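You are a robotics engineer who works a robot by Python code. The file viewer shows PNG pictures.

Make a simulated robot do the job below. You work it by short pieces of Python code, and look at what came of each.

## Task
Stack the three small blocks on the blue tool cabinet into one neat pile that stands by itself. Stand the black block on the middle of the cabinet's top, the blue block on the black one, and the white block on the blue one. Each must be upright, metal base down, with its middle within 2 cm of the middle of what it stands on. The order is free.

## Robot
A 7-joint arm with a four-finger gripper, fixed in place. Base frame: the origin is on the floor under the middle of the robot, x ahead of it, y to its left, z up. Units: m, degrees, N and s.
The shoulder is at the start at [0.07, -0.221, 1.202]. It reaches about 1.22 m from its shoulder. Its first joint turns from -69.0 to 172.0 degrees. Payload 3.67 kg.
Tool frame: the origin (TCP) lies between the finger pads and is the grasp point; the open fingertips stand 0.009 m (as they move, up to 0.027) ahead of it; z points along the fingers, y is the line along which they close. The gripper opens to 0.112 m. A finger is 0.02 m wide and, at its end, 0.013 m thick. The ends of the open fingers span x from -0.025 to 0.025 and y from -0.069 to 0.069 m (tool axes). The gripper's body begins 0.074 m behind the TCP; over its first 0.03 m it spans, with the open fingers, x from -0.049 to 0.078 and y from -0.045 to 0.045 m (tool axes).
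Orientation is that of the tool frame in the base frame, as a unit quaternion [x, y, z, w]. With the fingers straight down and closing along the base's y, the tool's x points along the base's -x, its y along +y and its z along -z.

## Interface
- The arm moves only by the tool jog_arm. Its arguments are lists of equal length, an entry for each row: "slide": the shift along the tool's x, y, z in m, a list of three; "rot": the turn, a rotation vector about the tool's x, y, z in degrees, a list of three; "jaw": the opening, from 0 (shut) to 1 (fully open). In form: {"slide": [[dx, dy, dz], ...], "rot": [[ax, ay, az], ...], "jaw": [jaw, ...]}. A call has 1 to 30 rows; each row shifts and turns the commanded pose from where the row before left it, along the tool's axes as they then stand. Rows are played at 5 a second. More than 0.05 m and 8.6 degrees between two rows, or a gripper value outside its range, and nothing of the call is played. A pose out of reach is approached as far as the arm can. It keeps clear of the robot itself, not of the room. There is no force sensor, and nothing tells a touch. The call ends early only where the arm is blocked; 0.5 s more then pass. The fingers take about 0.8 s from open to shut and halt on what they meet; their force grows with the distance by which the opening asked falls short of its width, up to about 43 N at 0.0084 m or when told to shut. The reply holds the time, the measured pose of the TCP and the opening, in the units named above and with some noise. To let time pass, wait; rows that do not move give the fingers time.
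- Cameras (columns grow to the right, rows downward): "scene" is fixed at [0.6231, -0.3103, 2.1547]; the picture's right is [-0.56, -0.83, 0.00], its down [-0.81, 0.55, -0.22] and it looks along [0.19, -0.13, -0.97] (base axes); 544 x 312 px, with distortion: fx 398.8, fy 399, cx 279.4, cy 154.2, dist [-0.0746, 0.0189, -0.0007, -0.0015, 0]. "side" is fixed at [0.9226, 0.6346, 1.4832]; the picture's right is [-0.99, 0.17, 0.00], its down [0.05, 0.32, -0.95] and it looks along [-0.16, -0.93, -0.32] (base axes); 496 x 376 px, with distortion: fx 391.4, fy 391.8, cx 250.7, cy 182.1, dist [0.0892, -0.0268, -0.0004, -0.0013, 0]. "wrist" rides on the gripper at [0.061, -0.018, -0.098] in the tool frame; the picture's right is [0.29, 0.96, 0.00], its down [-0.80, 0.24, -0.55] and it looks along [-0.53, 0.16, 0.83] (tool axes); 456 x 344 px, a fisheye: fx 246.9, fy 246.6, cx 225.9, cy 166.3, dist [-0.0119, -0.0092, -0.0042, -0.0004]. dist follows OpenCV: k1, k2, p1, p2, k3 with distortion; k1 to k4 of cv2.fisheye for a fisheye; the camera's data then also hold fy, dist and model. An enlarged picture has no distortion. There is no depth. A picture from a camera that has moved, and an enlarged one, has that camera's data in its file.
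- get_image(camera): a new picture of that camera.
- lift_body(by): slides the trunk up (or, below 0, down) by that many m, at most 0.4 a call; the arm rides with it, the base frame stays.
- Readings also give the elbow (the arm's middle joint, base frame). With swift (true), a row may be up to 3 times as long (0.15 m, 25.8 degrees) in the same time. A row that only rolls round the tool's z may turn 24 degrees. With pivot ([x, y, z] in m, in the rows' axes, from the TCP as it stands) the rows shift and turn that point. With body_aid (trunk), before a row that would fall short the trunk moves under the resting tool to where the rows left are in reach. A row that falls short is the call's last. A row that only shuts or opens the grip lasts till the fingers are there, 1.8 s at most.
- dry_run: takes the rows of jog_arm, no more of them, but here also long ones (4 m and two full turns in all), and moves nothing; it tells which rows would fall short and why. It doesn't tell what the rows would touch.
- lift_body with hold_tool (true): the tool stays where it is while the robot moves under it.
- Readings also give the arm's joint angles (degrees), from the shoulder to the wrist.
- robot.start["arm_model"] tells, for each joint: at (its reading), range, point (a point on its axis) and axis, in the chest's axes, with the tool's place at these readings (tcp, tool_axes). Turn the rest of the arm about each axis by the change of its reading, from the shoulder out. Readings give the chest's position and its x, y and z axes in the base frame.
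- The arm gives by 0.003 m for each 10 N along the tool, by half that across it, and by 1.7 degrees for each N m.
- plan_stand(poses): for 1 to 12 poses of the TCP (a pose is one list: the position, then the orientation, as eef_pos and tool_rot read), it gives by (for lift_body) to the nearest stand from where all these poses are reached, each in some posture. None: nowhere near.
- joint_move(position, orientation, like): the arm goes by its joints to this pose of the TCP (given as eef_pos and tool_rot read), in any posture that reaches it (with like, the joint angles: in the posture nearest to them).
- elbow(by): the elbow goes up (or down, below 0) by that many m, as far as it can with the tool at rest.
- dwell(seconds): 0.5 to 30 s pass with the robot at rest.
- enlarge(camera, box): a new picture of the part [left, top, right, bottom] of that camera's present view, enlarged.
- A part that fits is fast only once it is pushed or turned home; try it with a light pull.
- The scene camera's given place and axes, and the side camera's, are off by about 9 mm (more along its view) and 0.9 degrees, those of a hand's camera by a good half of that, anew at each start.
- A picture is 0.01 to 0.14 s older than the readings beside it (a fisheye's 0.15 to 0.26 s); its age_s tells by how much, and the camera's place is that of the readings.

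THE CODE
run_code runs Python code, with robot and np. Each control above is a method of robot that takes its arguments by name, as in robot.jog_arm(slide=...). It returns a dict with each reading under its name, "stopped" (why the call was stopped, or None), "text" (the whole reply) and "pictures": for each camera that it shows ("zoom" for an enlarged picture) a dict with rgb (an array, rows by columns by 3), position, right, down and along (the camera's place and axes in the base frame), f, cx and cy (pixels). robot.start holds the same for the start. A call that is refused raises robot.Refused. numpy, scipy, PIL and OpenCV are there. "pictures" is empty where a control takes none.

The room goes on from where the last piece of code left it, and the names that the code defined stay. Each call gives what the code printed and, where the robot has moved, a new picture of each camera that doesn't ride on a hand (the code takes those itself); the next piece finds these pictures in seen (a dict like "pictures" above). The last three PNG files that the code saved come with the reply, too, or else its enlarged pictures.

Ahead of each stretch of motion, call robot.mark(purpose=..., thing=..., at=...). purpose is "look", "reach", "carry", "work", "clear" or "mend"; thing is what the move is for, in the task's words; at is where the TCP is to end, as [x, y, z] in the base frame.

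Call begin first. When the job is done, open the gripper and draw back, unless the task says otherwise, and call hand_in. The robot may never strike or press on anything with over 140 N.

Request:
begin()

```text
The code runs in /workdir/runs/start0.
time_s: 0.0
eef_pos: [0.5236, 0.1218, 1.2898]
tool_rot: [-0.001, 1.0, 0.0, 0.0]
opening: 0.1122
joint angles: [142.7, 16.0, 69.9, 108.0, 138.4, 76.2, -103.7]
elbow: [0.3881, -0.3346, 1.5984]
trunk travel left (down, up): [-0.65, 0.19]
chest position: [0.0002, -0.0, 1.202]
chest axes: [[1.0, 0.0004, -0.0002], [-0.0004, 1.0, 0.0002], [0.0002, -0.0002, 1.0]]
at 0 s; pictures: scene, side
```

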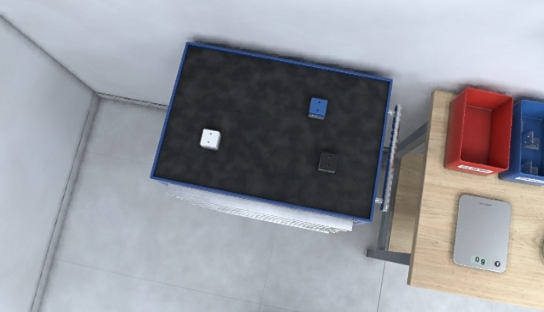

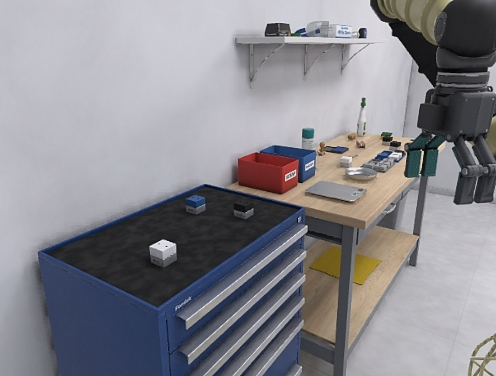

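```python
import numpy as np, cv2
from PIL import Image
print(robot.start.keys())
print({k:v for k,v in robot.start.items() if k not in('pictures',)})
for k,p in robot.start['pictures'].items():
    print(k,{a:b for a,b in p.items() if a!='rgb'})
r=robot.enlarge(camera='scene',box=[140,20,420,250])
print(r['text'])
Z1=r['pictures']['zoom']; print({a:b for a,b in Z1.items() if a!='rgb'},Z1['rgb'].shape)
r=robot.enlarge(camera='side',box=[20,160,330,340])
Z2=r['pictures']['zoom']; print({a:b for a,b in Z2.items() if a!='rgb'},Z2['rgb'].shape)
```

```text
dict_keys(['stopped', 'text', 'time_s', 'eef_pos', 'tool_rot', 'opening', 'joint angles', 'elbow', 'trunk travel left (down, up)', 'chest position', 'chest axes', 'pictures', 'arm_model'])
{'stopped': None, 'text': 'time_s: 0.0\neef_pos: [0.5236, 0.1218, 1.2898]\ntool_rot: [-0.001, 1.0, 0.0, 0.0]\nopening: 0.1122\njoint angles: [142.7, 16.0, 69.9, 108.0, 138.4, 76.2, -103.7]\nelbow: [0.3881, -0.3346, 1.5984]\ntrunk travel left (down, up): [-0.65, 0.19]\nchest position: [0.0002, -0.0, 1.202]\nchest axes: [[1.0, 0.0004, -0.0002], [-0.0004, 1.0, 0.0002], [0.0002, -0.0002, 1.0]]', 'time_s': 0.0, 'eef_pos': [0.5236, 0.1218, 1.2898], 'tool_rot': [-0.001, 1.0, 0.0, 0.0], 'opening': 0.1122, 'joint angles': [142.7, 16.0, 69.9, 108.0, 138.4, 76.2, -103.7], 'elbow': [0.3881, -0.3346, 1.5984], 'trunk travel left (down, up)': [-0.65, 0.19], 'chest position': [0.0002, -0.0, 1.202], 'chest axes': [[1.0, 0.0004, -0.0002], [-0.0004, 1.0, 0.0002], [0.0002, -0.0002, 1.0]], 'arm_model': {'at': [142.67, 16.01, 69.95, 107.96, 138.42, 76.25, -103.68], 'range': [[-66.0, 170.0], [-23.0, 147.0], [-147.0, 147.0], [2.0, 144.0], [-164.0, 164.0], [-115.0, 115.0], [-172.0, 172.0]], 'point': [[0.0698, -0.1359, 0.0001], [0.0698, -0.2212, 0.0001], [0.1607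, -0.2642, 0.1194], [0.3886, -0.3315, 0.3976], [0.4489, -0.1859, 0.3877], [0.5236, 0.1222, 0.3101], [0.5236, 0.1222, 0.2551]], 'axis': [[0.0, -1.0, 0.0002], [0.7952, -0.0001, -0.6063], [0.5828, -0.2756, 0.7645], [-0.6897, 0.3297, 0.6447], [0.2291, 0.9439, -0.2377], [-0.9718, 0.2358, 0.0], [0.0, 0.0001, -1.0]], 'slides': [False, False, False, False, False, False, False], 'tcp': [0.5237, 0.1222, 0.0886], 'tool_axes': [[-1.0, -0.0006, 0.0], [-0.0006, 1.0, 0.0001], [0.0, 0.0001, -1.0]]}}
scene {'position': array([ 0.6231, -0.3103,  2.1547]), 'right': array([-0.5593, -0.829 ,  0.    ]), 'down': array([-0.8079,  0.5451, -0.2238]), 'along': array([ 0.1855, -0.1252, -0.9746]), 'f': 398.8, 'cx': 279.4, 'cy': 154.2, 'fy': 399.0, 'dist': array([-0.0746,  0.0189, -0.0007, -0.0015,  0.    ]), 'model': 'radial', 'age_s': 0.034}
wrist {'position': array([0.4623, 0.1037, 1.3887]), 'right': array([-2.880e-01,  9.576e-01,  9.000e-04]), 'down': array([0.7977, 0.2394, 0.5535]), 'along': array([ 0.5298,  0.1601, -0.8329]), 'f': 246.9, 'cx': 225.9, 'cy': 166.3, 'fy': 246.6, 'dist': array([-0.0119, -0.0092, -0.0042, -0.0004]), 'model': 'fisheye', 'age_s': 0.229}
side {'position': array([0.9226, 0.6346, 1.4832]), 'right': array([-0.9859,  0.1674,  0.    ]), 'down': array([ 0.0537,  0.3164, -0.9471]), 'along': array([-0.1586, -0.9337, -0.321 ]), 'f': 391.4, 'cx': 250.7, 'cy': 182.1, 'fy': 391.8, 'dist': array([ 0.0892, -0.0268, -0.0004, -0.0013,  0.    ]), 'model': 'radial', 'age_s': 0.027}
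1.34 times; it has an f, cx and cy of its own
{'position': array([ 0.6231, -0.3103,  2.1547]), 'right': array([-0.5593, -0.829 ,  0.    ]), 'down': array([-0.8079,  0.5451, -0.2238]), 'along': array([ 0.1855, -0.1252, -0.9746]), 'f': 535.0, 'cx': 270.6, 'cy': 183.0, 'age_s': 0.034} (314, 544, 3)
{'position': array([0.9226, 0.6346, 1.4832]), 'right': array([-0.9859,  0.1674,  0.    ]), 'down': array([ 0.0537,  0.3164, -0.9471]), 'along': array([-0.1586, -0.9337, -0.321 ]), 'f': 640.1, 'cx': 366.6, 'cy': 78.4, 'age_s': 0.027} (375, 496, 3)
at 0 s; pictures: 002_zoom.png, 003_zoom.png
```

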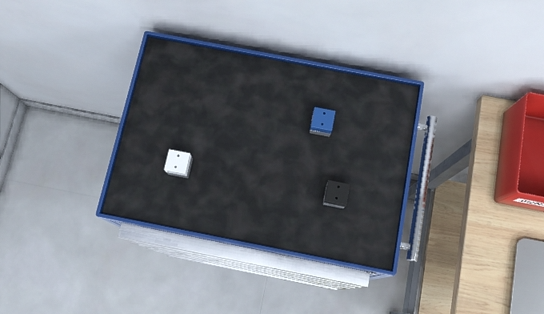

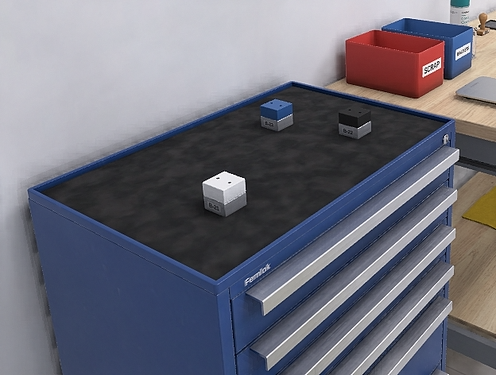

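```python
ZS={}
def zoom(cam,box,name):
    r=robot.enlarge(camera=cam,box=box); z=r['pictures']['zoom']; ZS[name]=z
    print(name,r['text'],z['f'],z['cx'],z['cy'],z['rgb'].shape)
    return z
def montage(names,fn,scale=1):
    ims=[ZS[n]['rgb'] for n in names]
    h=max(i.shape[0] for i in ims)
    im=np.hstack([np.pad(i,((0,h-i.shape[0]),(0,0),(0,0))) for i in ims])
    Image.fromarray(im).save(fn)
zoom('scene',[165,113,255,165],'sc_w')
zoom('scene',[273,82,363,134],'sc_b')
zoom('scene',[282,136,372,188],'sc_k')
zoom('side',[122,221,204,283],'si_w')
zoom('side',[155,173,237,235],'si_b')
zoom('side',[203,179,285,241],'si_k')
montage(['sc_w','sc_b','sc_k'],'m1.png');montage(['si_w','si_b','si_k'],'m2.png')
Image.fromarray(robot.start['pictures']['wrist']['rgb']).resize((912,688),Image.LANCZOS).save('w.png')
```

```text
sc_w 5.99 times; it has an f, cx and cy of its own 2390.5 689.7 248.1 (314, 544, 3)
sc_b 5.98 times; it has an f, cx and cy of its own 2386.6 39.0 434.3 (314, 544, 3)
sc_k 5.99 times; it has an f, cx and cy of its own 2390.5 -14.9 109.6 (314, 544, 3)
si_w 6.09 times; it has an f, cx and cy of its own 2382.6 776.3 -234.4 (375, 496, 3)
si_b 6.06 times; it has an f, cx and cy of its own 2373.2 577.5 55.1 (375, 496, 3)
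si_k 6.06 times; it has an f, cx and cy of its own 2371.8 288.3 19.0 (375, 496, 3)
at 0 s; pictures: m1.png, m2.png, w.png
```

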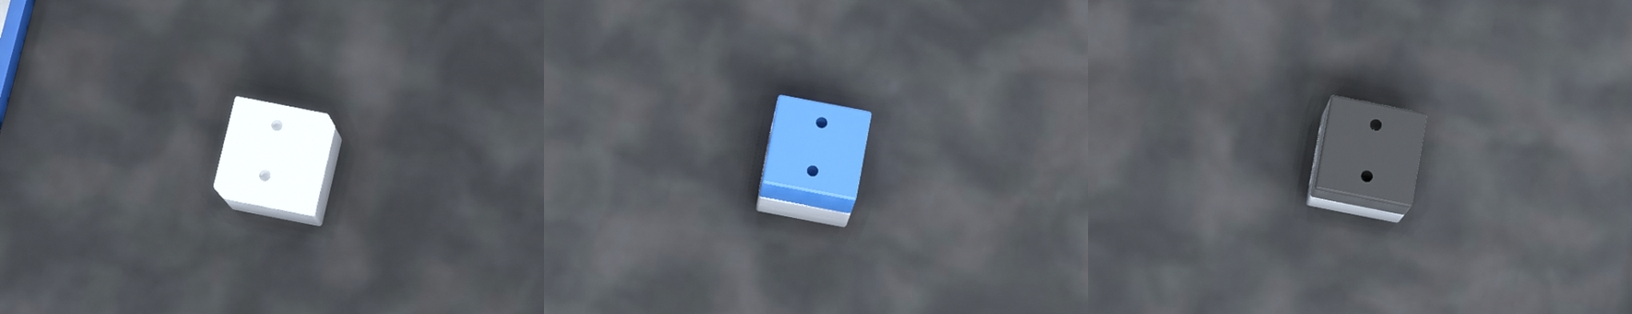

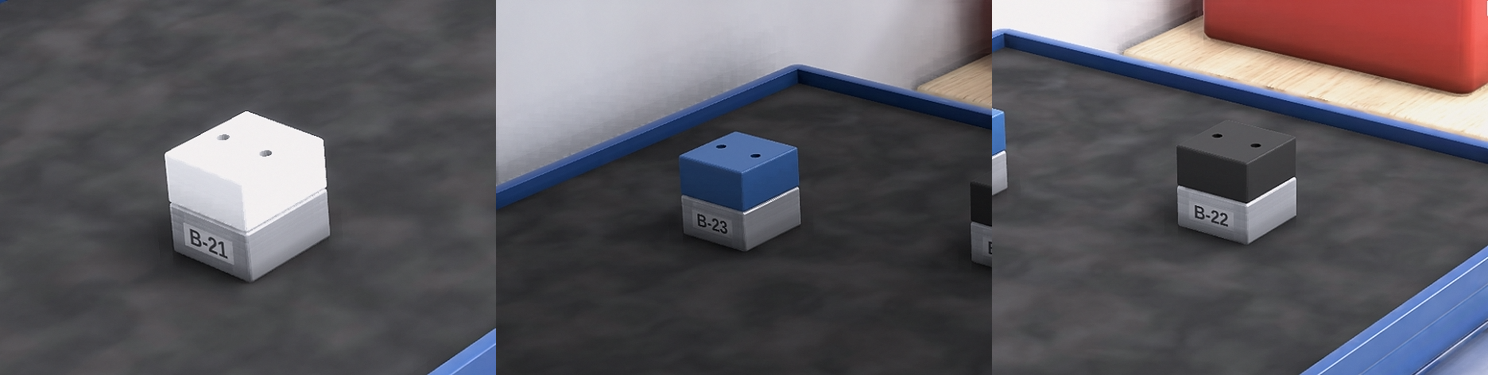

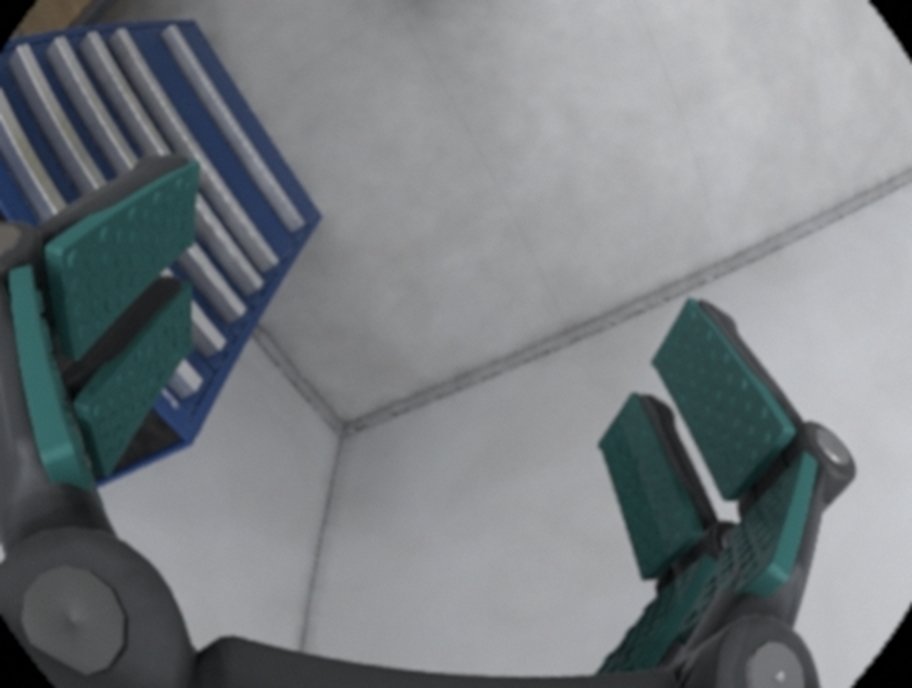

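```python
def around(cam,c):
    w,h=(90,52) if cam=='scene' else (82,62)
    l=max(0,c[0]-w//2);t=max(0,c[1]-h//2)
    return [l,t,l+w,t+h]
for n,c in dict(A=(187,43),B=(392,80),C=(371,221),D=(151,177)).items(): zoom('scene',around('scene',c),'sc_'+n)
for n,c in dict(A=(40,253),B=(206,186),C=(304,209),D=(160,310)).items(): zoom('side',around('side',c),'si_'+n)
def grid(names,fn):
    ims=[ZS[n]['rgb'] for n in names]
    Image.fromarray(np.vstack([np.hstack(ims[:2]),np.hstack(ims[2:])])).save(fn)
grid(['sc_A','sc_B','sc_C','sc_D'],'m1.png');grid(['si_A','si_B','si_C','si_D'],'m2.png')
```

```text
sc_A 5.83 times; it has an f, cx and cy of its own 2325.6 816.9 812.0 (314, 544, 3)
sc_B 5.87 times; it has an f, cx and cy of its own 2340.6 -397.9 597.3 (314, 544, 3)
sc_C 5.89 times; it has an f, cx and cy of its own 2348.1 -273.9 -240.9 (314, 544, 3)
sc_D 5.91 times; it has an f, cx and cy of its own 2355.8 1037.7 19.9 (314, 544, 3)
si_A 6.14 times; it has an f, cx and cy of its own 2404.8 1500.4 -237.6 (375, 496, 3)
si_B 6.06 times; it has an f, cx and cy of its own 2373.2 517.4 163.9 (375, 496, 3)
si_C 6.07 times; it has an f, cx and cy of its own 2376.3 -74.5 24.5 (375, 496, 3)
si_D 6.14 times; it has an f, cx and cy of its own 2402.7 796.0 -585.7 (375, 496, 3)
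at 0 s; pictures: m1.png, m2.png
```

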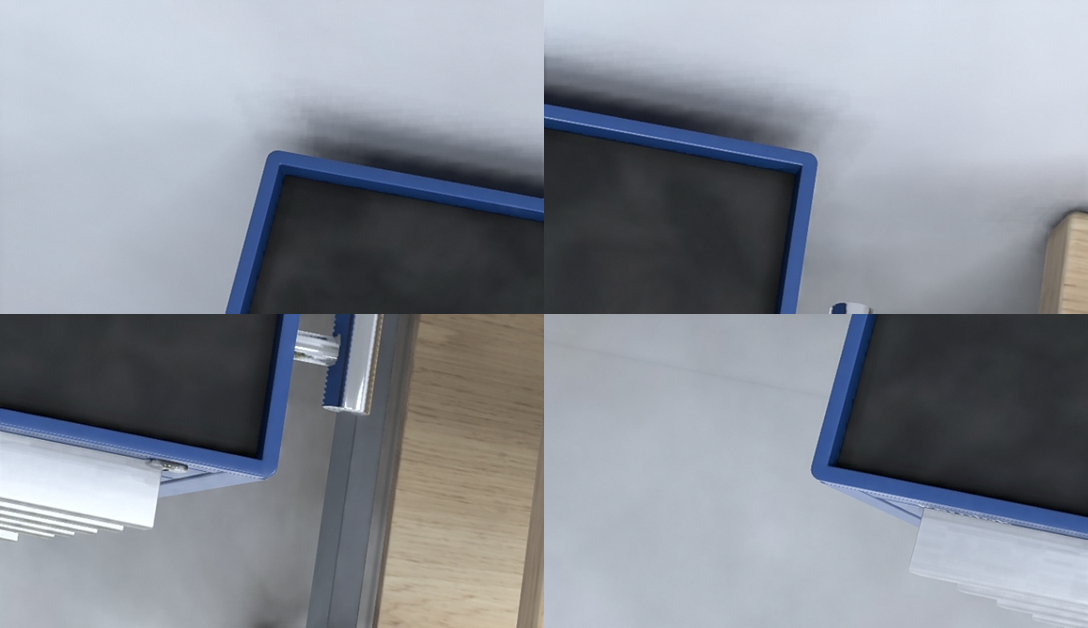

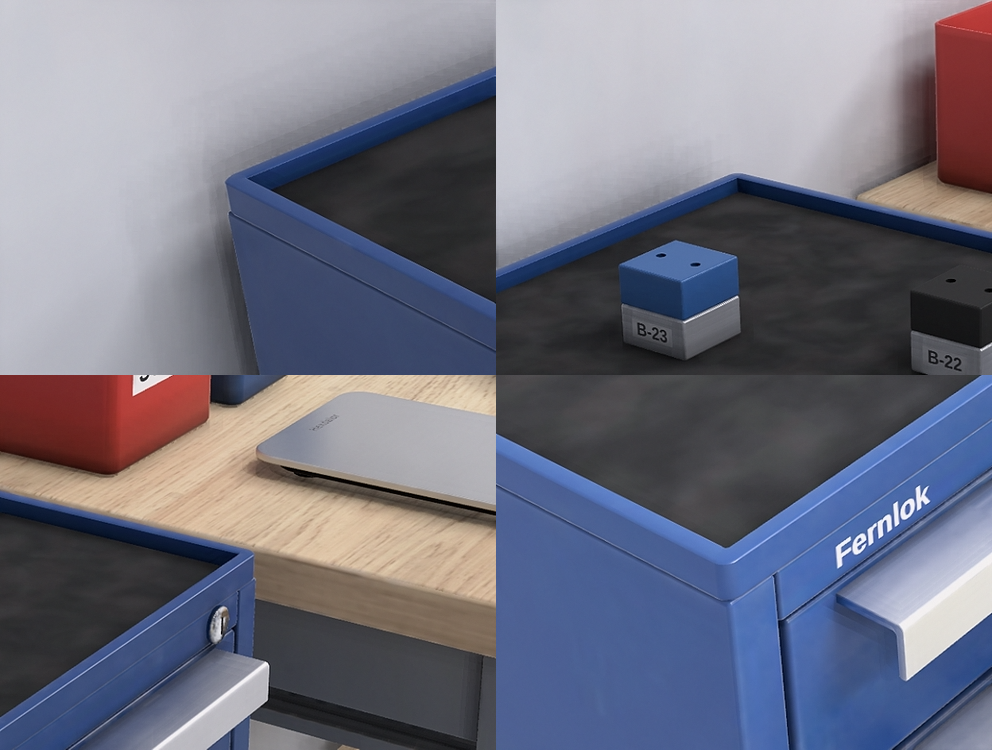

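```python
def ray(z,uv):
    u,v=uv
    x=(u-z['cx'])/z['f'];y=(v-z['cy'])/z.get('fy',z['f'])
    if z.get('model')=='fisheye':
        p=cv2.fisheye.undistortPoints(np.array([[[x,y]]],float),np.eye(3),np.array(z['dist'],float))[0,0];x,y=p
    elif z.get('model')=='radial':
        p=cv2.undistortPoints(np.array([[[x,y]]],float),np.eye(3),np.array(z['dist'],float))[0,0];x,y=p
    d=x*np.array(z['right'])+y*np.array(z['down'])+np.array(z['along'])
    return np.array(z['position'],float),d/np.linalg.norm(d)
def tri(rs):
    A=np.zeros((3,3));b=np.zeros(3)
    for o,d in rs:
        M=np.eye(3)-np.outer(d,d);A+=M;b+=M@o
    p=np.linalg.solve(A,b)
    return p,[np.linalg.norm(np.cross(p-o,d)) for o,d in rs]
def onz(r,h):
    o,d=r;return o+d*(h-o[2])/d[2]
OBS={'A':(('sc_A',(280,165)),('si_A',(244,179))),'B':(('sc_B',(259,165)),('si_B',(241,179))),'C':(('sc_C',(263,145)),('si_C',(238,179))),'D':(('sc_D',(285,152)),('si_D',(231,173))),
'w1':(('sc_w',(276.5,125)),('si_w',(223,137))),'w2':(('sc_w',(264.5,175.5)),('si_w',(265.5,153))),
'b1':(('sc_b',(277.5,122.5)),('si_b',(225,146.5))),'b2':(('sc_b',(268.5,171)),('si_b',(260,155.5))),
'k1':(('sc_k',(287.5,125)),('si_k',(225.5,135.5))),'k2':(('sc_k',(278.5,176)),('si_k',(263.5,145.5)))}
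P={}
np.set_printoptions(precision=4,suppress=True)
for k,o in OBS.items():
    P[k],e=tri([ray(ZS[n],uv) for n,uv in o]);print(k,P[k],np.round(e,4))
print('centre',(P['A']+P['B']+P['C']+P['D'])/4)
for a,b in ['AB','BC','CD','DA','AC','BD']:
    d=P[b]-P[a];print(a,b,np.linalg.norm(d),np.degrees(np.arctan2(d[1],d[0])))
for c in 'wbk':
    d=P[c+'1']-P[c+'2'];print(c,(P[c+'1']+P[c+'2'])/2,np.linalg.norm(d),np.degrees(np.arctan2(d[1],d[0])))
# corners of the top faces
cs={'w':('sc_w',[(235,96),(330,113),(311,205),(213,187)]),'b':('sc_b',[(235,95),(328,112),(312,199),(218,181)]),'k':('sc_k',[(244,95),(339,113),(323,205),(226,187)])}
for c,(n,l) in cs.items():
    h=(P[c+'1'][2]+P[c+'2'][2])/2
    q=np.array([onz(ray(ZS[n],uv),h) for uv in l])
    print(c,q.mean(0),[ (round(np.linalg.norm(q[i]-q[i-1]),4), round(np.degrees(np.arctan2(*(q[i]-q[i-1])[1::-1])),1)) for i in range(4)])
# heights
for n,c,t,m,b in [('si_w','w',(243,184),(246,231),(250,282)),('si_b','b',(246,171),(248,212),(250,252)),('si_k','k',(256,162),(256,204),(256,245))]:
    h=(P[c+'1'][2]+P[c+'2'][2])/2
    pt=onz(ray(ZS[n],t),h)
    out=[]
    for uv in (m,b):
        o,d=ray(ZS[n],uv); s=np.dot(pt[:2]-o[:2],d[:2])/np.dot(d[:2],d[:2]); out.append(h-(o+s*d)[2])
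    print(c,pt,out)
```

```text
A [ 1.3271 -0.4228  0.9546] [0.0048 0.0048]
B [ 0.852  -0.8996  0.9556] [0.0005 0.0005]
C [ 0.5352 -0.5757  0.9635] [0.0006 0.0006]
D [ 1.0036 -0.1041  0.9605] [0.005 0.005]
w1 [ 1.0077 -0.322   0.999 ] [0.0038 0.0038]
w2 [ 0.9888 -0.3032  0.9993] [0.0036 0.0036]
b1 [ 0.9099 -0.6519  0.9976] [0.001 0.001]
b2 [ 0.8908 -0.6328  0.9981] [0.0011 0.0011]
k1 [ 0.7523 -0.5782  1.0002] [0.0004 0.0004]
k2 [ 0.7339 -0.5595  1.0003] [0.0003 0.0003]
centre [ 0.9295 -0.5006  0.9585]
A B 0.6730503528736812 -134.89912363943805
B C 0.45317950900842696 134.36813036479913
C D 0.6647496249918556 45.19343306808839
D A 0.45419158545209687 -44.58205335175996
A C 0.8065876277960585 -169.07602006969063
B D 0.8098718648323027 79.21021517699039
w [ 0.9983 -0.3126  0.9992] 0.026625589228041077 -44.89325379373921
b [ 0.9004 -0.6424  0.9978] 0.0269742876868497 -45.1283649765793
k [ 0.7431 -0.5689  1.0002] 0.02622700232651914 -45.45052923015042
w [ 1.0017 -0.3136  0.9992] [(np.float64(0.0481), np.float64(-44.7)), (np.float64(0.0489), np.float64(-134.5)), (np.float64(0.0483), np.float64(136.6)), (np.float64(0.0501), np.float64(45.3))]
b [ 0.9015 -0.6427  0.9978] [(np.float64(0.0475), np.float64(-45.6)), (np.float64(0.0485), np.float64(-135.0)), (np.float64(0.0478), np.float64(134.6)), (np.float64(0.0486), np.float64(44.6))]
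k [ 0.7437 -0.5691  1.0002] [(np.float64(0.0476), np.float64(-46.1)), (np.float64(0.0477), np.float64(-135.1)), (np.float64(0.0473), np.float64(134.5)), (np.float64(0.0483), np.float64(45.2))]
w [ 0.9936 -0.2748  0.9992] [np.float64(0.02210968081494913), np.float64(0.046502096039616414)]
b [ 0.8985 -0.6098  0.9978] [np.float64(0.024661231095160607), np.float64(0.04900912521668632)]
k [ 0.7413 -0.5366  1.0002] [np.float64(0.024530234127192352), np.float64(0.04876977658153259)]
at 0 s; pictures: none, as the robot has not moved
```

```python
from scipy.spatial.transform import Rotation as Rot, Slerp
def Rdown(yaw):
    return Rot.from_euler('z',yaw,degrees=True)*Rot.from_quat([0,1,0,0])
cur={'p':np.array(robot.start['eef_pos']),'R':Rot.from_quat(robot.start['tool_rot']),'j':1.0}
def rows_from(poses,p0,R0):
    sl=[];ro=[];p=p0;R=R0
    for q,Q in poses:
        sl.append(R.inv().apply(q-p).tolist());ro.append((R.inv()*Q).as_rotvec(degrees=True).tolist());p,R=q,Q
    return sl,ro
for yaw in(-45,45):
    R=Rdown(yaw)
    pts=[(.743,-.569,1.09),(.743,-.569,.985),(.743,-.569,1.04),(.93,-.5,1.04),(.93,-.5,.985),(.93,-.5,1.09),(.9,-.643,1.09),(.9,-.643,.985),(.9,-.643,1.08),(.93,-.5,1.08),(.93,-.5,1.03),(.93,-.5,1.13),(1.0,-.313,1.13),(1.0,-.313,.985),(1.0,-.313,1.13),(.93,-.5,1.13),(.93,-.5,1.08),(.93,-.5,1.2),(.8,-.37,1.25)]
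    sl,ro=rows_from([(np.array(p),R) for p in pts],cur['p'],cur['R'])
    try:
        r=robot.dry_run(slide=sl,rot=ro,jaw=[1]*len(sl));print(yaw,r['text'])
    except Exception as e: print(e)
```

```text
-45 every row is in reach
45 would fall short: row 1, 2, 3, 4, 5, 6, 7, 8, 9, 10, 11, 12, 13, 14, 15, 16, 17, 18, 19 (row 1: joint 7 at its end (1 is at the shoulder); short by 0.183 m and 11.0 degrees; another posture of the arm reaches the last pose; with body_aid the robot looks for a place from which the rows are in reach)
at 0 s; pictures: scene, side
```

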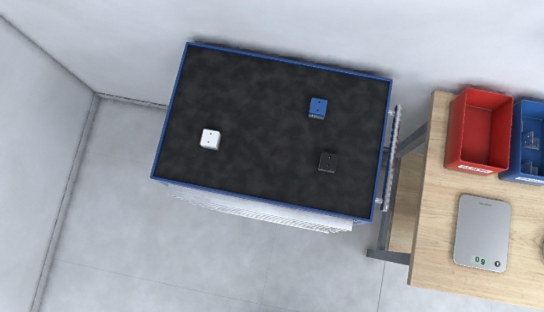

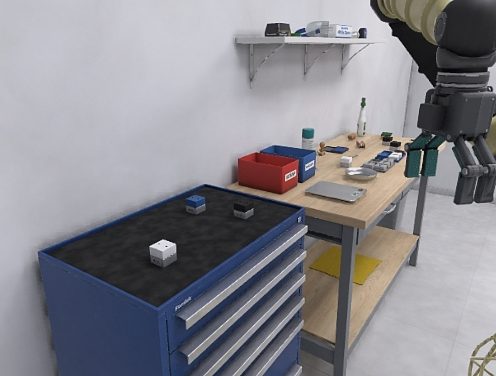

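```python
zoom('side',[395,110,495,215],'si_grip0')
def bez(ctrl,n=400):
    c=np.array(ctrl,float);t=np.linspace(0,1,n)[:,None,None]
    q=np.broadcast_to(c,(n,)+c.shape)
    while q.shape[1]>1:q=(1-t)*q[:,:-1]+t*q[:,1:]
    return q[:,0]
def profile(L,vmax,acc,dec):
    s=np.linspace(0,L,2001);m=(s[1:]+s[:-1])/2
    v=np.minimum(vmax,np.minimum(np.sqrt(2*acc*m),np.sqrt(2*dec*(L-m))))
    t=np.r_[0,np.cumsum(np.diff(s)/v)];n=int(np.ceil(t[-1]))
    return np.interp(np.arange(1,n+1)*t[-1]/n,t,s)
def plan(path,R1=None,j1=None,vmax=.045,acc=.014,dec=.010,rspan=(0,1),jspan=(0,1)):
    d=np.r_[0,np.cumsum(np.linalg.norm(np.diff(path,axis=0),axis=1))];L=d[-1]
    ss=profile(L,vmax,acc,dec)
    R1=cur['R'] if R1 is None else R1; j1=cur['j'] if j1 is None else j1
    S=Slerp([0,1],Rot.concatenate([cur['R'],R1]))
    poses=[];jaw=[]
    for s in ss:
        f=np.clip((s/L-rspan[0])/(rspan[1]-rspan[0]),0,1);g=np.clip((s/L-jspan[0])/(jspan[1]-jspan[0]),0,1)
        poses.append((np.array([np.interp(s,d,path[:,i]) for i in range(3)]),S(f)));jaw.append(float(cur['j']+(j1-cur['j'])*g))
    return poses,jaw
def play(poses,jaw):
    sl,ro=rows_from(poses,cur['p'],cur['R'])
    r=robot.jog_arm(slide=sl,rot=ro,jaw=jaw)
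    cur.update(p=poses[-1][0],R=poses[-1][1],j=jaw[-1])
    print(len(sl),'rows');print(r['text'])
    print('err',np.array(r['eef_pos'])-cur['p'],(Rot.from_quat(r['tool_rot'])*cur['R'].inv()).as_rotvec(degrees=True),'stopped',r['stopped'])
    global last; last=r
    return r
def wrist(name):
    r=robot.get_image(camera='wrist');z=r['pictures']['wrist'];ZS[name]=z
    z['tcp']=r.get('eef_pos');z['q']=r.get('tool_rot')
    Image.fromarray(z['rgb']).resize((1368,1032),Image.BICUBIC).save(name+'.png');return z
RG=Rdown(-45.2)
goal=np.array([.7434,-.569,1.085])
robot.mark(purpose='reach',thing='black block',at=[.7434,-.569,.986])
poses,jaw=plan(bez([cur['p'],[.70,-.43,1.24],goal+[0,0,.08],goal]),RG,.78,rspan=(0,.9),jspan=(.3,.9))
r=play(poses,jaw)
import time; time.sleep(.3)
z=wrist('w_k');print({a:b for a,b in z.items() if a!='rgb'})
```

```text
si_grip0 3.62 times; it has an f, cx and cy of its own 1417.3 -421.5 257.2 (375, 496, 3)
22 rows
time_s: 5.5
eef_pos: [0.7415, -0.5686, 1.0855]
tool_rot: [0.384, 0.923, -0.001, 0.001]
opening: 0.0872
joint angles: [136.2, 61.5, 37.1, 89.4, 110.3, 80.6, -118.5]
elbow: [0.2745, -0.67, 1.3756]
joints allow a turn about the tool's z of: [320.0, -50.0]
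trunk travel left (down, up): [-0.65, 0.19]
chest position: [-0.0007, -0.001, 1.2011]
chest axes: [[1.0, 0.0, -0.0002], [0.0, 1.0, 0.0008], [0.0002, -0.0008, 1.0]]
err [-0.0019  0.0004  0.0005] [-0.1499 -0.0618  0.022 ] stopped None
{'position': array([ 0.6853, -0.5375,  1.1841]), 'right': array([ 0.4747,  0.8801, -0.0035]), 'down': array([ 0.7328, -0.3931,  0.5555]), 'along': array([ 0.4874, -0.2662, -0.8316]), 'f': 246.9, 'cx': 225.9, 'cy': 166.3, 'fy': 246.6, 'dist': array([-0.0119, -0.0092, -0.0042, -0.0004]), 'model': 'fisheye', 'age_s': 0.257, 'tcp': None, 'q': None}
at 5 s; pictures: scene, side, w_k.png
```

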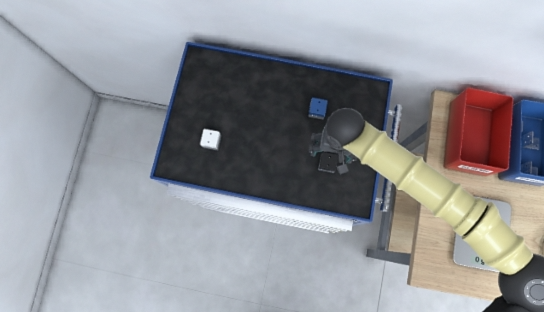

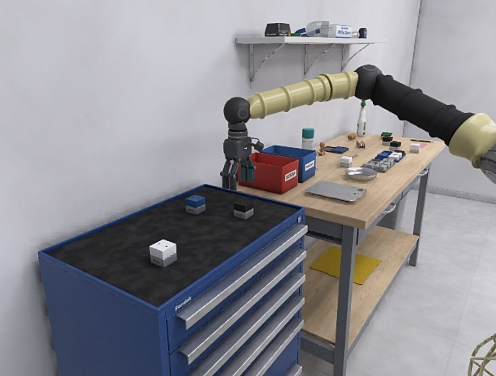

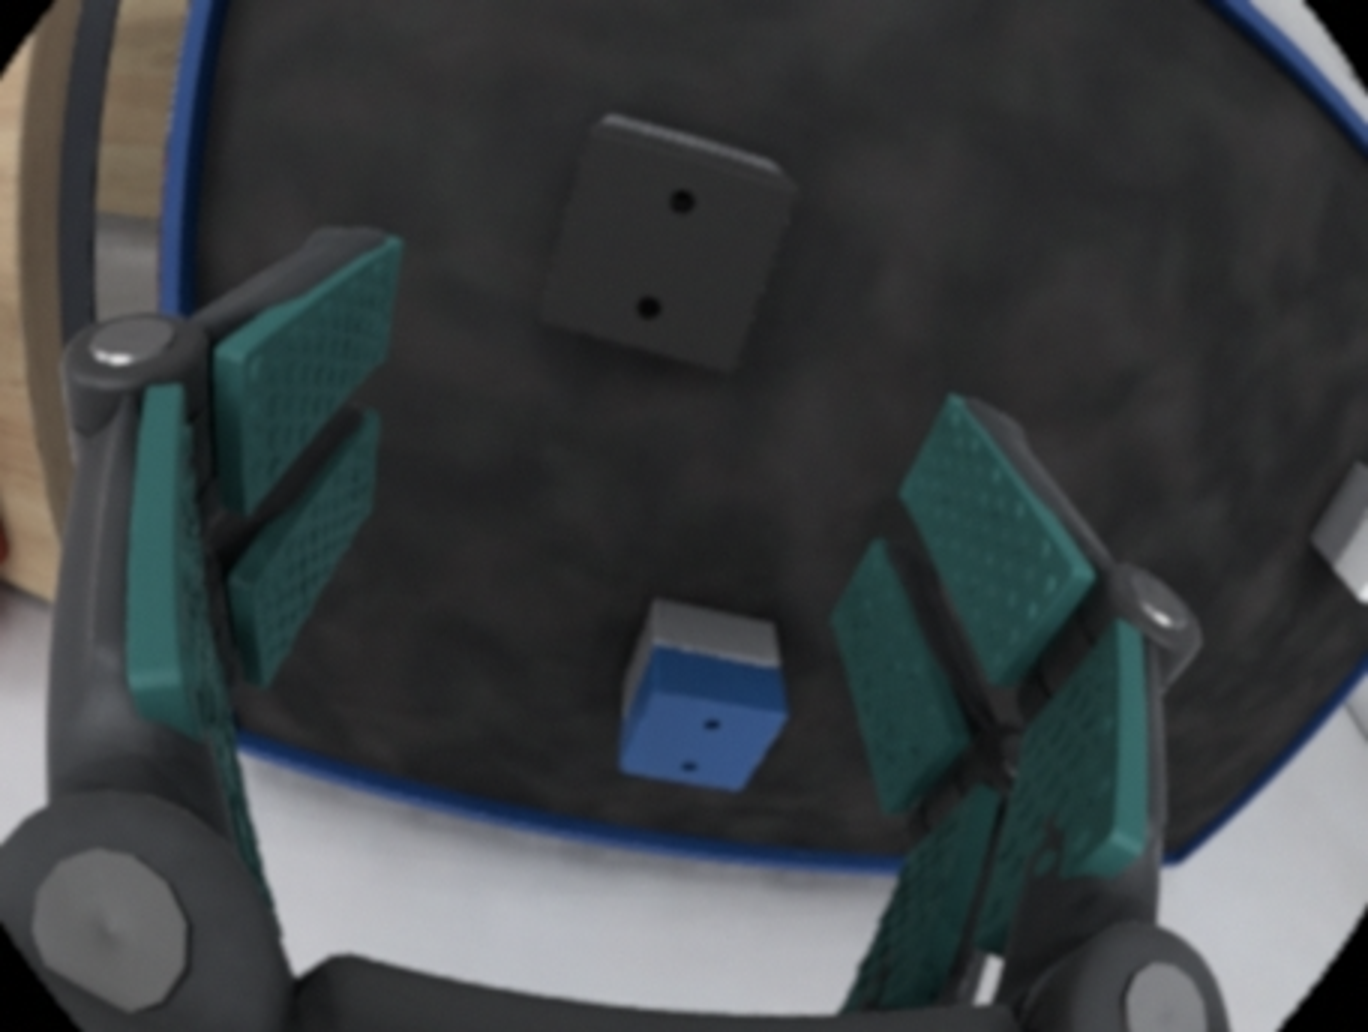

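```python
def proj(z,p):
    d=np.array(p)-z['position'];x,y,w=d@z['right'],d@z['down'],d@z['along']
    if z.get('model')=='fisheye':
        rr=np.hypot(x,y);th=np.arctan2(rr,w);k=z['dist'];td=th*(1+k[0]*th**2+k[1]*th**4+k[2]*th**6+k[3]*th**8)
        x,y=x/rr*td,y/rr*td
    else:
        x,y=x/w,y/w
        if z.get('model')=='radial':
            k1,k2,p1,p2,k3=z['dist'];r2=x*x+y*y;g=1+k1*r2+k2*r2*r2+k3*r2**3
            x,y=x*g+2*p1*x*y+p2*(r2+2*x*x),y*g+p1*(r2+2*y*y)+2*p2*x*y
    return np.array([z['f']*x+z['cx'],z.get('fy',z['f'])*y+z['cy']])
def u3(uv,s=3): return ((uv[0]+.5)/s-.5,(uv[1]+.5)/s-.5)
z=ZS['w_k'];z['tcp']=np.array(last['eef_pos']);z['R']=Rot.from_quat(last['tool_rot'])
for k,uv in dict(k2=(682,201),k1=(649,307),b2=(711,724),b1=(689,766)).items():
    print(k,P[k],onz(ray(z,u3(uv)),P[k][2]))
z0=robot.start['pictures']['wrist'];z0['tcp']=np.array(robot.start['eef_pos']);z0['R']=Rot.from_quat(robot.start['tool_rot']);ZS['w_0']=z0
TIPS={'w_k':(3,.0872,[(400,240),(388,360),(378,412),(373,510)],[(953,397),(902,495),(880,541),(833,617)]),'w_0':(2,.1122,[(198,163),(195,243),(190,285),(190,345)],[(692,300),(653,362),(636,394),(600,443)])}
for n,(s,op,Lp,Rp) in TIPS.items():
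    z=ZS[n]
    for sg,l in((-1,Lp),(1,Rp)):
        for uv in l:
            o,d=ray(z,u3(uv,s));o=z['R'].inv().apply(o-z['tcp']);d=z['R'].inv().apply(d)
            print(n,sg,o+d*(sg*op/2-o[1])/d[1])
zoom('side',[197,145,279,225],'si_g1');zoom('scene',[282,120,372,185],'sc_g1')
robot.enlarge(camera='wrist',box=[150,20,290,140])
```

```text
k2 [ 0.7339 -0.5595  1.0003] [ 0.7155 -0.5536  1.0003]
k1 [ 0.7523 -0.5782  1.0002] [ 0.7364 -0.5745  1.0002]
b2 [ 0.8908 -0.6328  0.9981] [ 0.894  -0.6364  0.9981]
b1 [ 0.9099 -0.6519  0.9976] [ 0.9162 -0.6578  0.9976]
w_k -1 [ 0.0352 -0.0436 -0.0183]
w_k -1 [ 0.0186 -0.0436 -0.0163]
w_k -1 [ 0.0119 -0.0436 -0.0182]
w_k -1 [-0.0049 -0.0436 -0.017 ]
w_k 1 [0.0244 0.0436 0.0144]
w_k 1 [0.0026 0.0436 0.0146]
w_k 1 [-0.0079  0.0436  0.0136]
w_k 1 [-0.0301  0.0436  0.0151]
w_0 -1 [ 0.0328 -0.0561 -0.0199]
w_0 -1 [ 0.0161 -0.0561 -0.0187]
w_0 -1 [ 0.0076 -0.0561 -0.0206]
w_0 -1 [-0.0072 -0.0561 -0.021 ]
w_0 1 [0.0249 0.0561 0.0006]
w_0 1 [0.0038 0.0561 0.0017]
w_0 1 [-0.0069  0.0561  0.0005]
w_0 1 [-0.0287  0.0561  0.002 ]
si_g1 4.70 times; it has an f, cx and cy of its own 1839.7 307.4 174.0 (375, 496, 3)
sc_g1 4.80 times; it has an f, cx and cy of its own 1915.5 42.1 164.9 (314, 544, 3)
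at 5 s; pictures: 025_zoom.png, 026_zoom.png, 027_zoom.png
```

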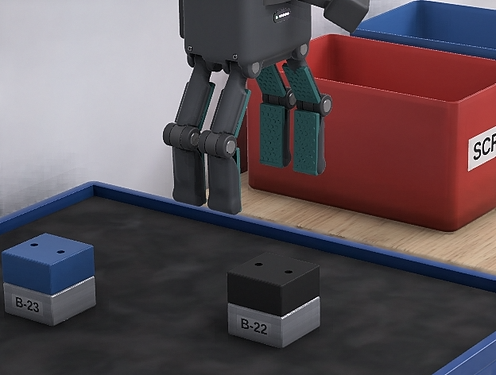

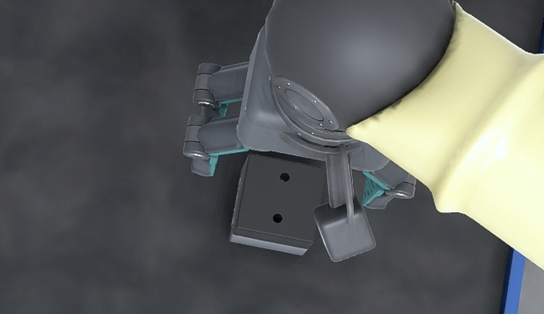

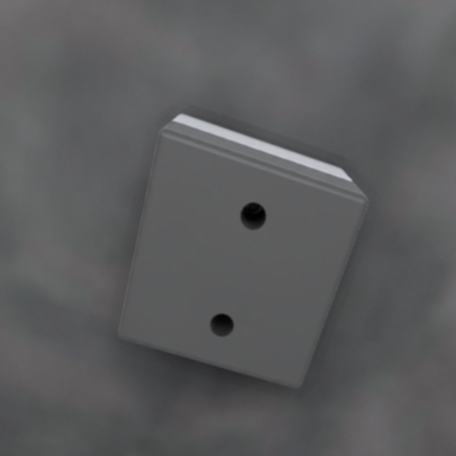

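```python
def up(name,fn,s=2):
    im=Image.fromarray(ZS[name]['rgb']);im.resize((im.width*s,im.height*s),Image.BICUBIC).save(fn)
zoom('side',[205,155,287,217],'si_g2');up('si_g2','a.png')
up('si_grip0','b.png')
zoom('scene',[290,125,380,177],'sc_g2');up('sc_g2','c.png')
```

```text
si_g2 6.05 times; it has an f, cx and cy of its own 2369.4 276.2 163.9 (375, 496, 3)
sc_g2 6.00 times; it has an f, cx and cy of its own 2393.8 -63.5 175.7 (314, 544, 3)
at 5 s; pictures: a.png, b.png, c.png
```

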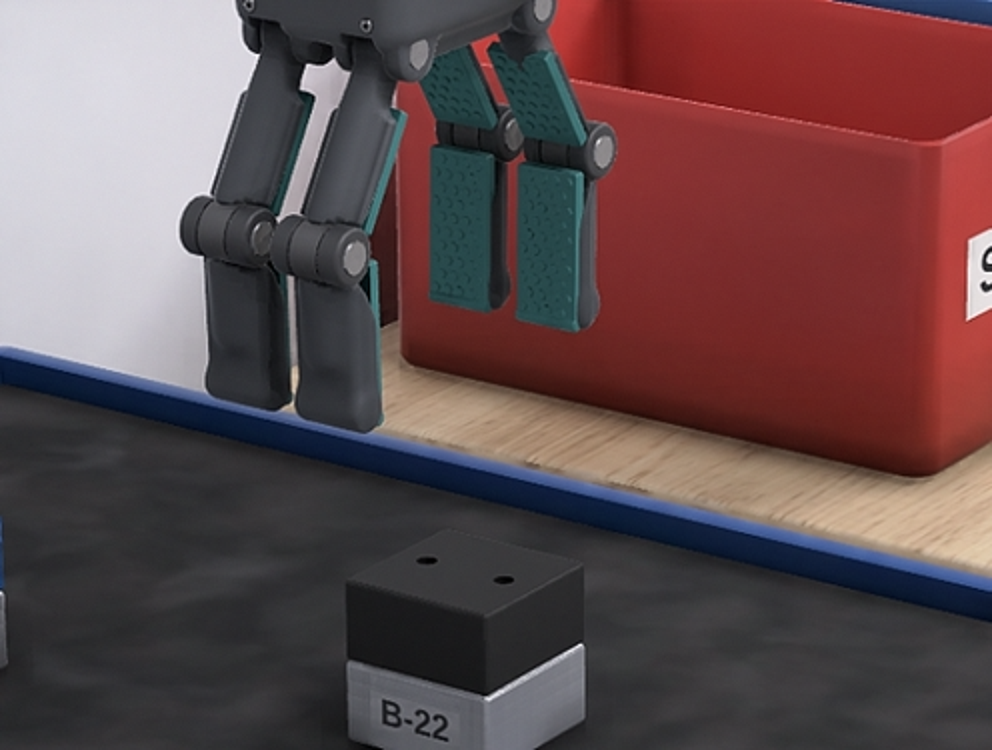

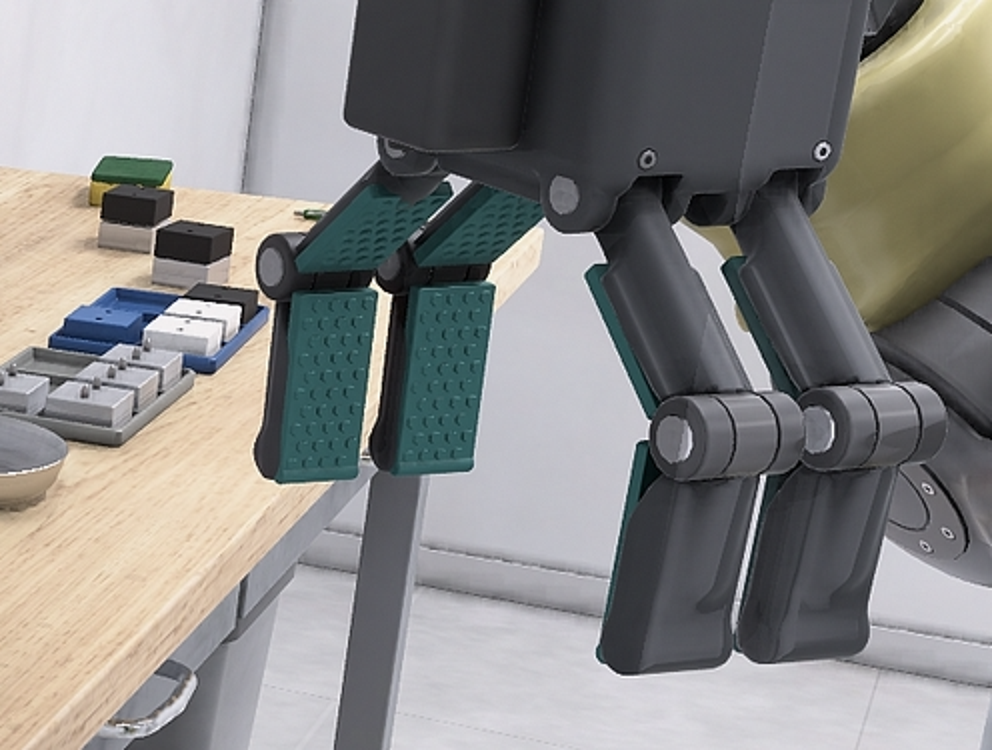

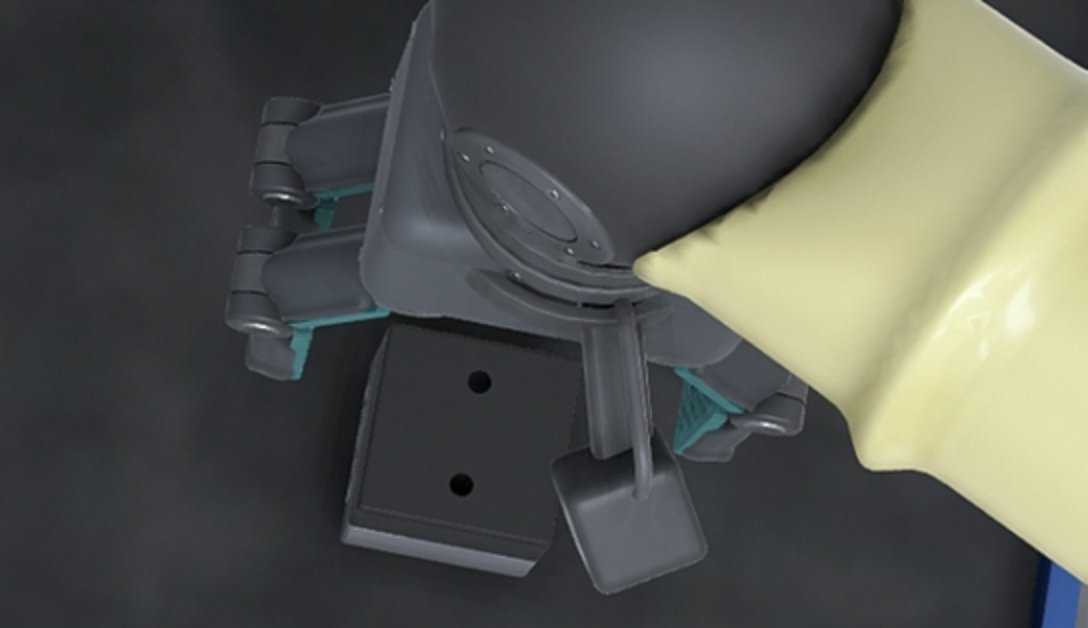

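```python
from scipy.optimize import least_squares
POSE={'0':(np.array(robot.start['eef_pos']),Rot.from_quat(robot.start['tool_rot']),.1122),'1':(np.array(last['eef_pos']),Rot.from_quat(last['tool_rot']),.0872)}
def corr(name,x):
    z=dict(ZS[name])
    if name.startswith('sc'): e=x['sc'];dp=e[:3];dR=Rot.from_rotvec(e[3:])
    elif name.startswith('si'): e=x['si'];dp=e[:3];dR=Rot.from_rotvec(e[3:])
    else: e=x['w'];dp=z['R'].apply(e[:3]);dR=Rot.from_rotvec(z['R'].apply(e[3:]))
    z['position']=z['position']+dp
    for k in('right','down','along'): z[k]=dR.apply(z[k])
    return z
LAY=[('sc',6),('si',6),('w',6),('cab',6),('k',3),('b',3),('wh',3),('top',1),('hd',1),('tip',4),('dp',6)]
def unpack(v):
    x={};i=0
    for k,n in LAY:x[k]=v[i:i+n];i+=n
    return x
def pt(x,key):
    if isinstance(key,tuple):
        ps,tx,sg=key;p,R,op=POSE[ps];i=int(ps)
        return p+x['dp'][3*i:3*i+3]+R.apply([tx*x['tip'][3],sg*(op/2+x['tip'][2]),x['tip'][i]])
    if key in 'ABCD':
        cx,cy,cz,a,w,d=x['cab'];s={'A':(1,1),'B':(1,-1),'C':(-1,-1),'D':(-1,1)}[key]
        return np.array([cx,cy,cz])+Rot.from_euler('z',a).apply([s[0]*d/2,s[1]*w/2,0])
    b=x[{'k':'k','b':'b','w':'wh'}[key[0]]];s=1 if key[1]=='1' else -1
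    return np.array([b[0]+s*x['hd'][0]/2*np.cos(b[2]),b[1]+s*x['hd'][0]/2*np.sin(b[2]),x['top'][0]])
O=[]
for k,o in OBS.items():
    for n,uv in o:O.append((n,k,np.array(uv)-.0,1.5 if k in 'ABCD' else 1.))
for k,uv in dict(k2=(682,201),k1=(649,307),b2=(711,724),b1=(689,766)).items():O.append(('w_k',k,u3(uv),.5))
XS=[.025,.005,-.005,-.025]
for n,(s,op,Lp,Rp) in TIPS.items():
    for sg,l in((-1,Lp),(1,Rp)):
        for tx,uv in zip(XS,l):O.append((n,('0' if n=='w_0' else '1',tx,sg),u3(uv,s),1.5))
for tx,uv in zip(XS[::-1],[(429,299),(487,311),(516,319),(575,331)]):O.append(('si_g2',('1',tx,-1),u3(uv,2),1.5))
O.append(('si_g2',('1',.025,1),u3((384,424),2),2))
for tx,uv in zip(XS[::-1],[(279,483),(359,478),(394,475),(474,470)]):O.append(('si_grip0',('0',tx,-1),u3(uv,2),1.5))
O.append(('si_grip0',('0',-.025,1),u3((597,657),2),2))
O.append(('sc_g2',('1',.025,1),u3((301,378),2),1.5));O.append(('sc_g2',('1',.025,-1),u3((674,452),2),1.5))
def res(v,verb=False):
    x=unpack(v);C={n:corr(n,x) for n in set(o[0] for o in O)};r=[]
    for n,k,uv,s in O:
        e=proj(C[n],pt(x,k))-uv;r+=list(e/s)
        if verb:print(n,k,np.round(e,1))
    for c,a,b in(('sc',.007,.6),('si',.007,.6),('w',.004,.35)):r+=list(x[c][:3]/a)+list(np.degrees(x[c][3:])/b)
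    r+=[(x['tip'][0]-.009)/.001,(x['tip'][1]-.018)/.005,x['tip'][2]/.001,(x['tip'][3]-1)/.03]+list(x['dp']/.001)
    return np.array(r)
v0=np.r_[np.zeros(18),.93,-.5,.96,-np.pi/4,.67,.45,.743,-.569,-np.pi/4,.9,-.642,-np.pi/4,1.,-.313,-np.pi/4,1.,.0265,.009,.018,0,1,np.zeros(6)]
sol=least_squares(res,v0,x_scale=.01);X=unpack(sol.x);res(sol.x,True)
sd=unpack(np.sqrt(np.diag(np.linalg.inv(sol.jac.T@sol.jac))))
for k in X:print(k,X[k],sd[k])
print(2*sol.cost,len(sol.fun)-len(v0))
```

```text
sc_A A [ 0.2 -0.2]
si_A A [ 1.3 -0.4]
sc_B B [-0.9 -0. ]
si_B B [-0.9 -0.6]
sc_C C [ 1.  -0.5]
si_C C [0.9 0.4]
sc_D D [-1.  -0.6]
si_D D [-0.1  0.7]
sc_w w1 [0.1 0.4]
si_w w1 [-0.3 -0.1]
sc_w w2 [ 0. -0.]
si_w w2 [-0.1 -0.1]
sc_b b1 [0.2 0.3]
si_b b1 [-0.2 -0.1]
sc_b b2 [0.6 0.1]
si_b b2 [-0.5  0. ]
sc_k k1 [ 0.2 -0.2]
si_k k1 [-0.1  0.3]
sc_k k2 [0.2 0. ]
si_k k2 [0.5 0. ]
w_k k2 [0.1 0. ]
w_k k1 [0. 0.]
w_k b2 [ 0.2 -0. ]
w_k b1 [ 0.1 -0.1]
w_k ('1', 0.025, -1) [ 0.6 -0.2]
w_k ('1', 0.005, -1) [-1.2 -0.5]
w_k ('1', -0.005, -1) [0.1 0.1]
w_k ('1', -0.025, -1) [-0.8 -0.7]
w_k ('1', 0.025, 1) [0.1 0.2]
w_k ('1', 0.005, 1) [-0.   0.3]
w_k ('1', -0.005, 1) [-0.8 -0.1]
w_k ('1', -0.025, 1) [-0.1  0.9]
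w_0 ('0', 0.025, -1) [ 0.6 -0.7]
w_0 ('0', 0.005, -1) [-1.   1.1]
w_0 ('0', -0.005, -1) [ 0.9 -1.1]
w_0 ('0', -0.025, -1) [1.2 1.9]
w_0 ('0', 0.025, 1) [-0.6 -1.1]
w_0 ('0', 0.005, 1) [-0.2  0.4]
w_0 ('0', -0.005, 1) [-0.9 -1. ]
w_0 ('0', -0.025, 1) [0.1 0.2]
si_g2 ('1', -0.025, -1) [0.5 0.3]
si_g2 ('1', -0.005, -1) [0.  0.6]
si_g2 ('1', 0.005, -1) [-0.  -0.2]
si_g2 ('1', 0.025, -1) [-0.3  0.3]
si_g2 ('1', 0.025, 1) [-0.4 -1.2]
si_grip0 ('0', -0.025, -1) [ 0.7 -0.2]
si_grip0 ('0', -0.005, -1) [-0.7 -0.3]
si_grip0 ('0', 0.005, -1) [ 0.9 -0. ]
si_grip0 ('0', 0.025, -1) [-1.1 -0.1]
si_grip0 ('0', -0.025, 1) [0.5 0.1]
sc_g2 ('1', 0.025, 1) [-1.8 -0. ]
sc_g2 ('1', 0.025, -1) [-0.3 -0.1]
sc [-0.0016 -0.0003  0.001   0.0067  0.0124  0.0039] [0.0036 0.0042 0.0032 0.0036 0.0032 0.0028]
si [-0.0029  0.0042  0.0056 -0.0018 -0.0051 -0.0128] [0.0036 0.0024 0.0018 0.0009 0.0014 0.0026]
w [-0.0033  0.0053  0.0134 -0.0029  0.0014 -0.0046] [0.0008 0.0009 0.0014 0.0047 0.0038 0.003 ]
cab [ 0.9115 -0.489   0.9692 -0.7838  0.6646  0.4441] [0.0011 0.0012 0.0016 0.0028 0.0017 0.0012]
k [ 0.7275 -0.5588 -0.7857] [0.0008 0.0008 0.0145]
b [ 0.883  -0.6298 -0.777 ] [0.001  0.001  0.0184]
wh [ 0.9819 -0.304  -0.7844] [0.0014 0.0011 0.0197]
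top [1.0088] [0.0015]
hd [0.0261] [0.0003]
tip [0.0083 0.0174 0.0006 0.9909] [0.0009 0.0017 0.0003 0.0099]
dp [ 0.     -0.0001  0.0007 -0.0003 -0.0002  0.    ] [0.0007 0.0007 0.0009 0.0007 0.0007 0.001 ]
38.45432541356255 87
at 5 s; pictures: none, as the robot has not moved
```

```python
for n,c,t,m,b in [('si_w','w',(243,184),(246,231),(250,282)),('si_b','b',(246,171),(248,212),(250,252)),('si_k','k',(256,162),(256,204),(256,245))]:
    z=corr(n,X);h=X['top'][0];q=onz(ray(z,t),h);out=[]
    for uv in (m,b):
        o,d=ray(z,uv); s=np.dot(q[:2]-o[:2],d[:2])/np.dot(d[:2],d[:2]); out.append(h-(o+s*d)[2])
    print(c,q,out)
print('mat',tri([ray(corr('sc_A',X),(285,176)),ray(corr('si_A',X),(270,189))]),tri([ray(corr('sc_B',X),(251,172)),ray(corr('si_B',X),(241,193))]))
RG=Rdown(-45.0)
bias=np.array([-.0015,.0003,.0005])
G=np.array([X['k'][0],X['k'][1],.995])
robot.mark(purpose='reach',thing='black block',at=G.tolist())
g=G-bias
poses,jaw=plan(bez([cur['p'],g+[0,0,.06],g+[0,0,.04],g]),RG,vmax=.028,acc=.012,dec=.007)
r=play(poses,jaw)
r=play([(cur['p'],cur['R'])],[.32])
time.sleep(.25)
z=wrist('w_k2');z['tcp']=np.array(last['eef_pos']);z['R']=Rot.from_quat(last['tool_rot'])
zoom('side',[205,172,287,234],'si_g3');up('si_g3','a.png')
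```

```text
w [ 0.9812 -0.2685  1.0088] [np.float64(0.02198778643963817), np.float64(0.0462448882702875)]
b [ 0.8823 -0.5978  1.0088] [np.float64(0.024478900346134425), np.float64(0.04864532123341658)]
k [ 0.7266 -0.5266  1.0088] [np.float64(0.024429160214477497), np.float64(0.04856778578398491)]
mat (array([ 1.2959, -0.4096,  0.9644]), [np.float64(0.0025136311567584553), np.float64(0.0025136311567583868)]) (array([ 0.8344, -0.8803,  0.959 ]), [np.float64(0.00041886134178712624), np.float64(0.00041886134178743676)])
7 rows
time_s: 7.2
eef_pos: [0.7268, -0.5588, 0.9956]
tool_rot: [0.384, 0.923, -0.002, 0.0]
opening: 0.0872
joint angles: [131.5, 63.3, 35.1, 93.7, 106.8, 73.2, -115.6]
elbow: [0.2779, -0.6751, 1.3455]
joints allow a turn about the tool's z of: [320.0, -50.0]
trunk travel left (down, up): [-0.65, 0.19]
chest position: [-0.0008, -0.0011, 1.2011]
chest axes: [[1.0, 0.0, -0.0001], [0.0, 1.0, 0.0009], [0.0001, -0.0009, 1.0]]
err [-0.0022  0.0003  0.0011] [-0.2118  0.0877 -0.178 ] stopped None
1 rows
time_s: 7.9
eef_pos: [0.7265, -0.5581, 0.9978]
tool_rot: [0.384, 0.923, -0.001, 0.001]
opening: 0.0478
joint angles: [131.4, 63.2, 35.2, 93.6, 106.9, 73.2, -115.6]
elbow: [0.2799, -0.6787, 1.3441]
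joints allow a turn about the tool's z of: [320.0, -50.0]
trunk travel left (down, up): [-0.65, 0.19]
chest position: [-0.001, -0.0008, 1.2011]
chest axes: [[1.0, -0.0001, 0.0], [0.0001, 1.0, 0.0006], [0.0, -0.0006, 1.0]]
err [-0.0025  0.001   0.0033] [-0.1498 -0.062  -0.178 ] stopped None
si_g3 6.05 times; it has an f, cx and cy of its own 2369.4 276.2 61.2 (375, 496, 3)
at 8 s; pictures: scene, side, w_k2.png, a.png
```

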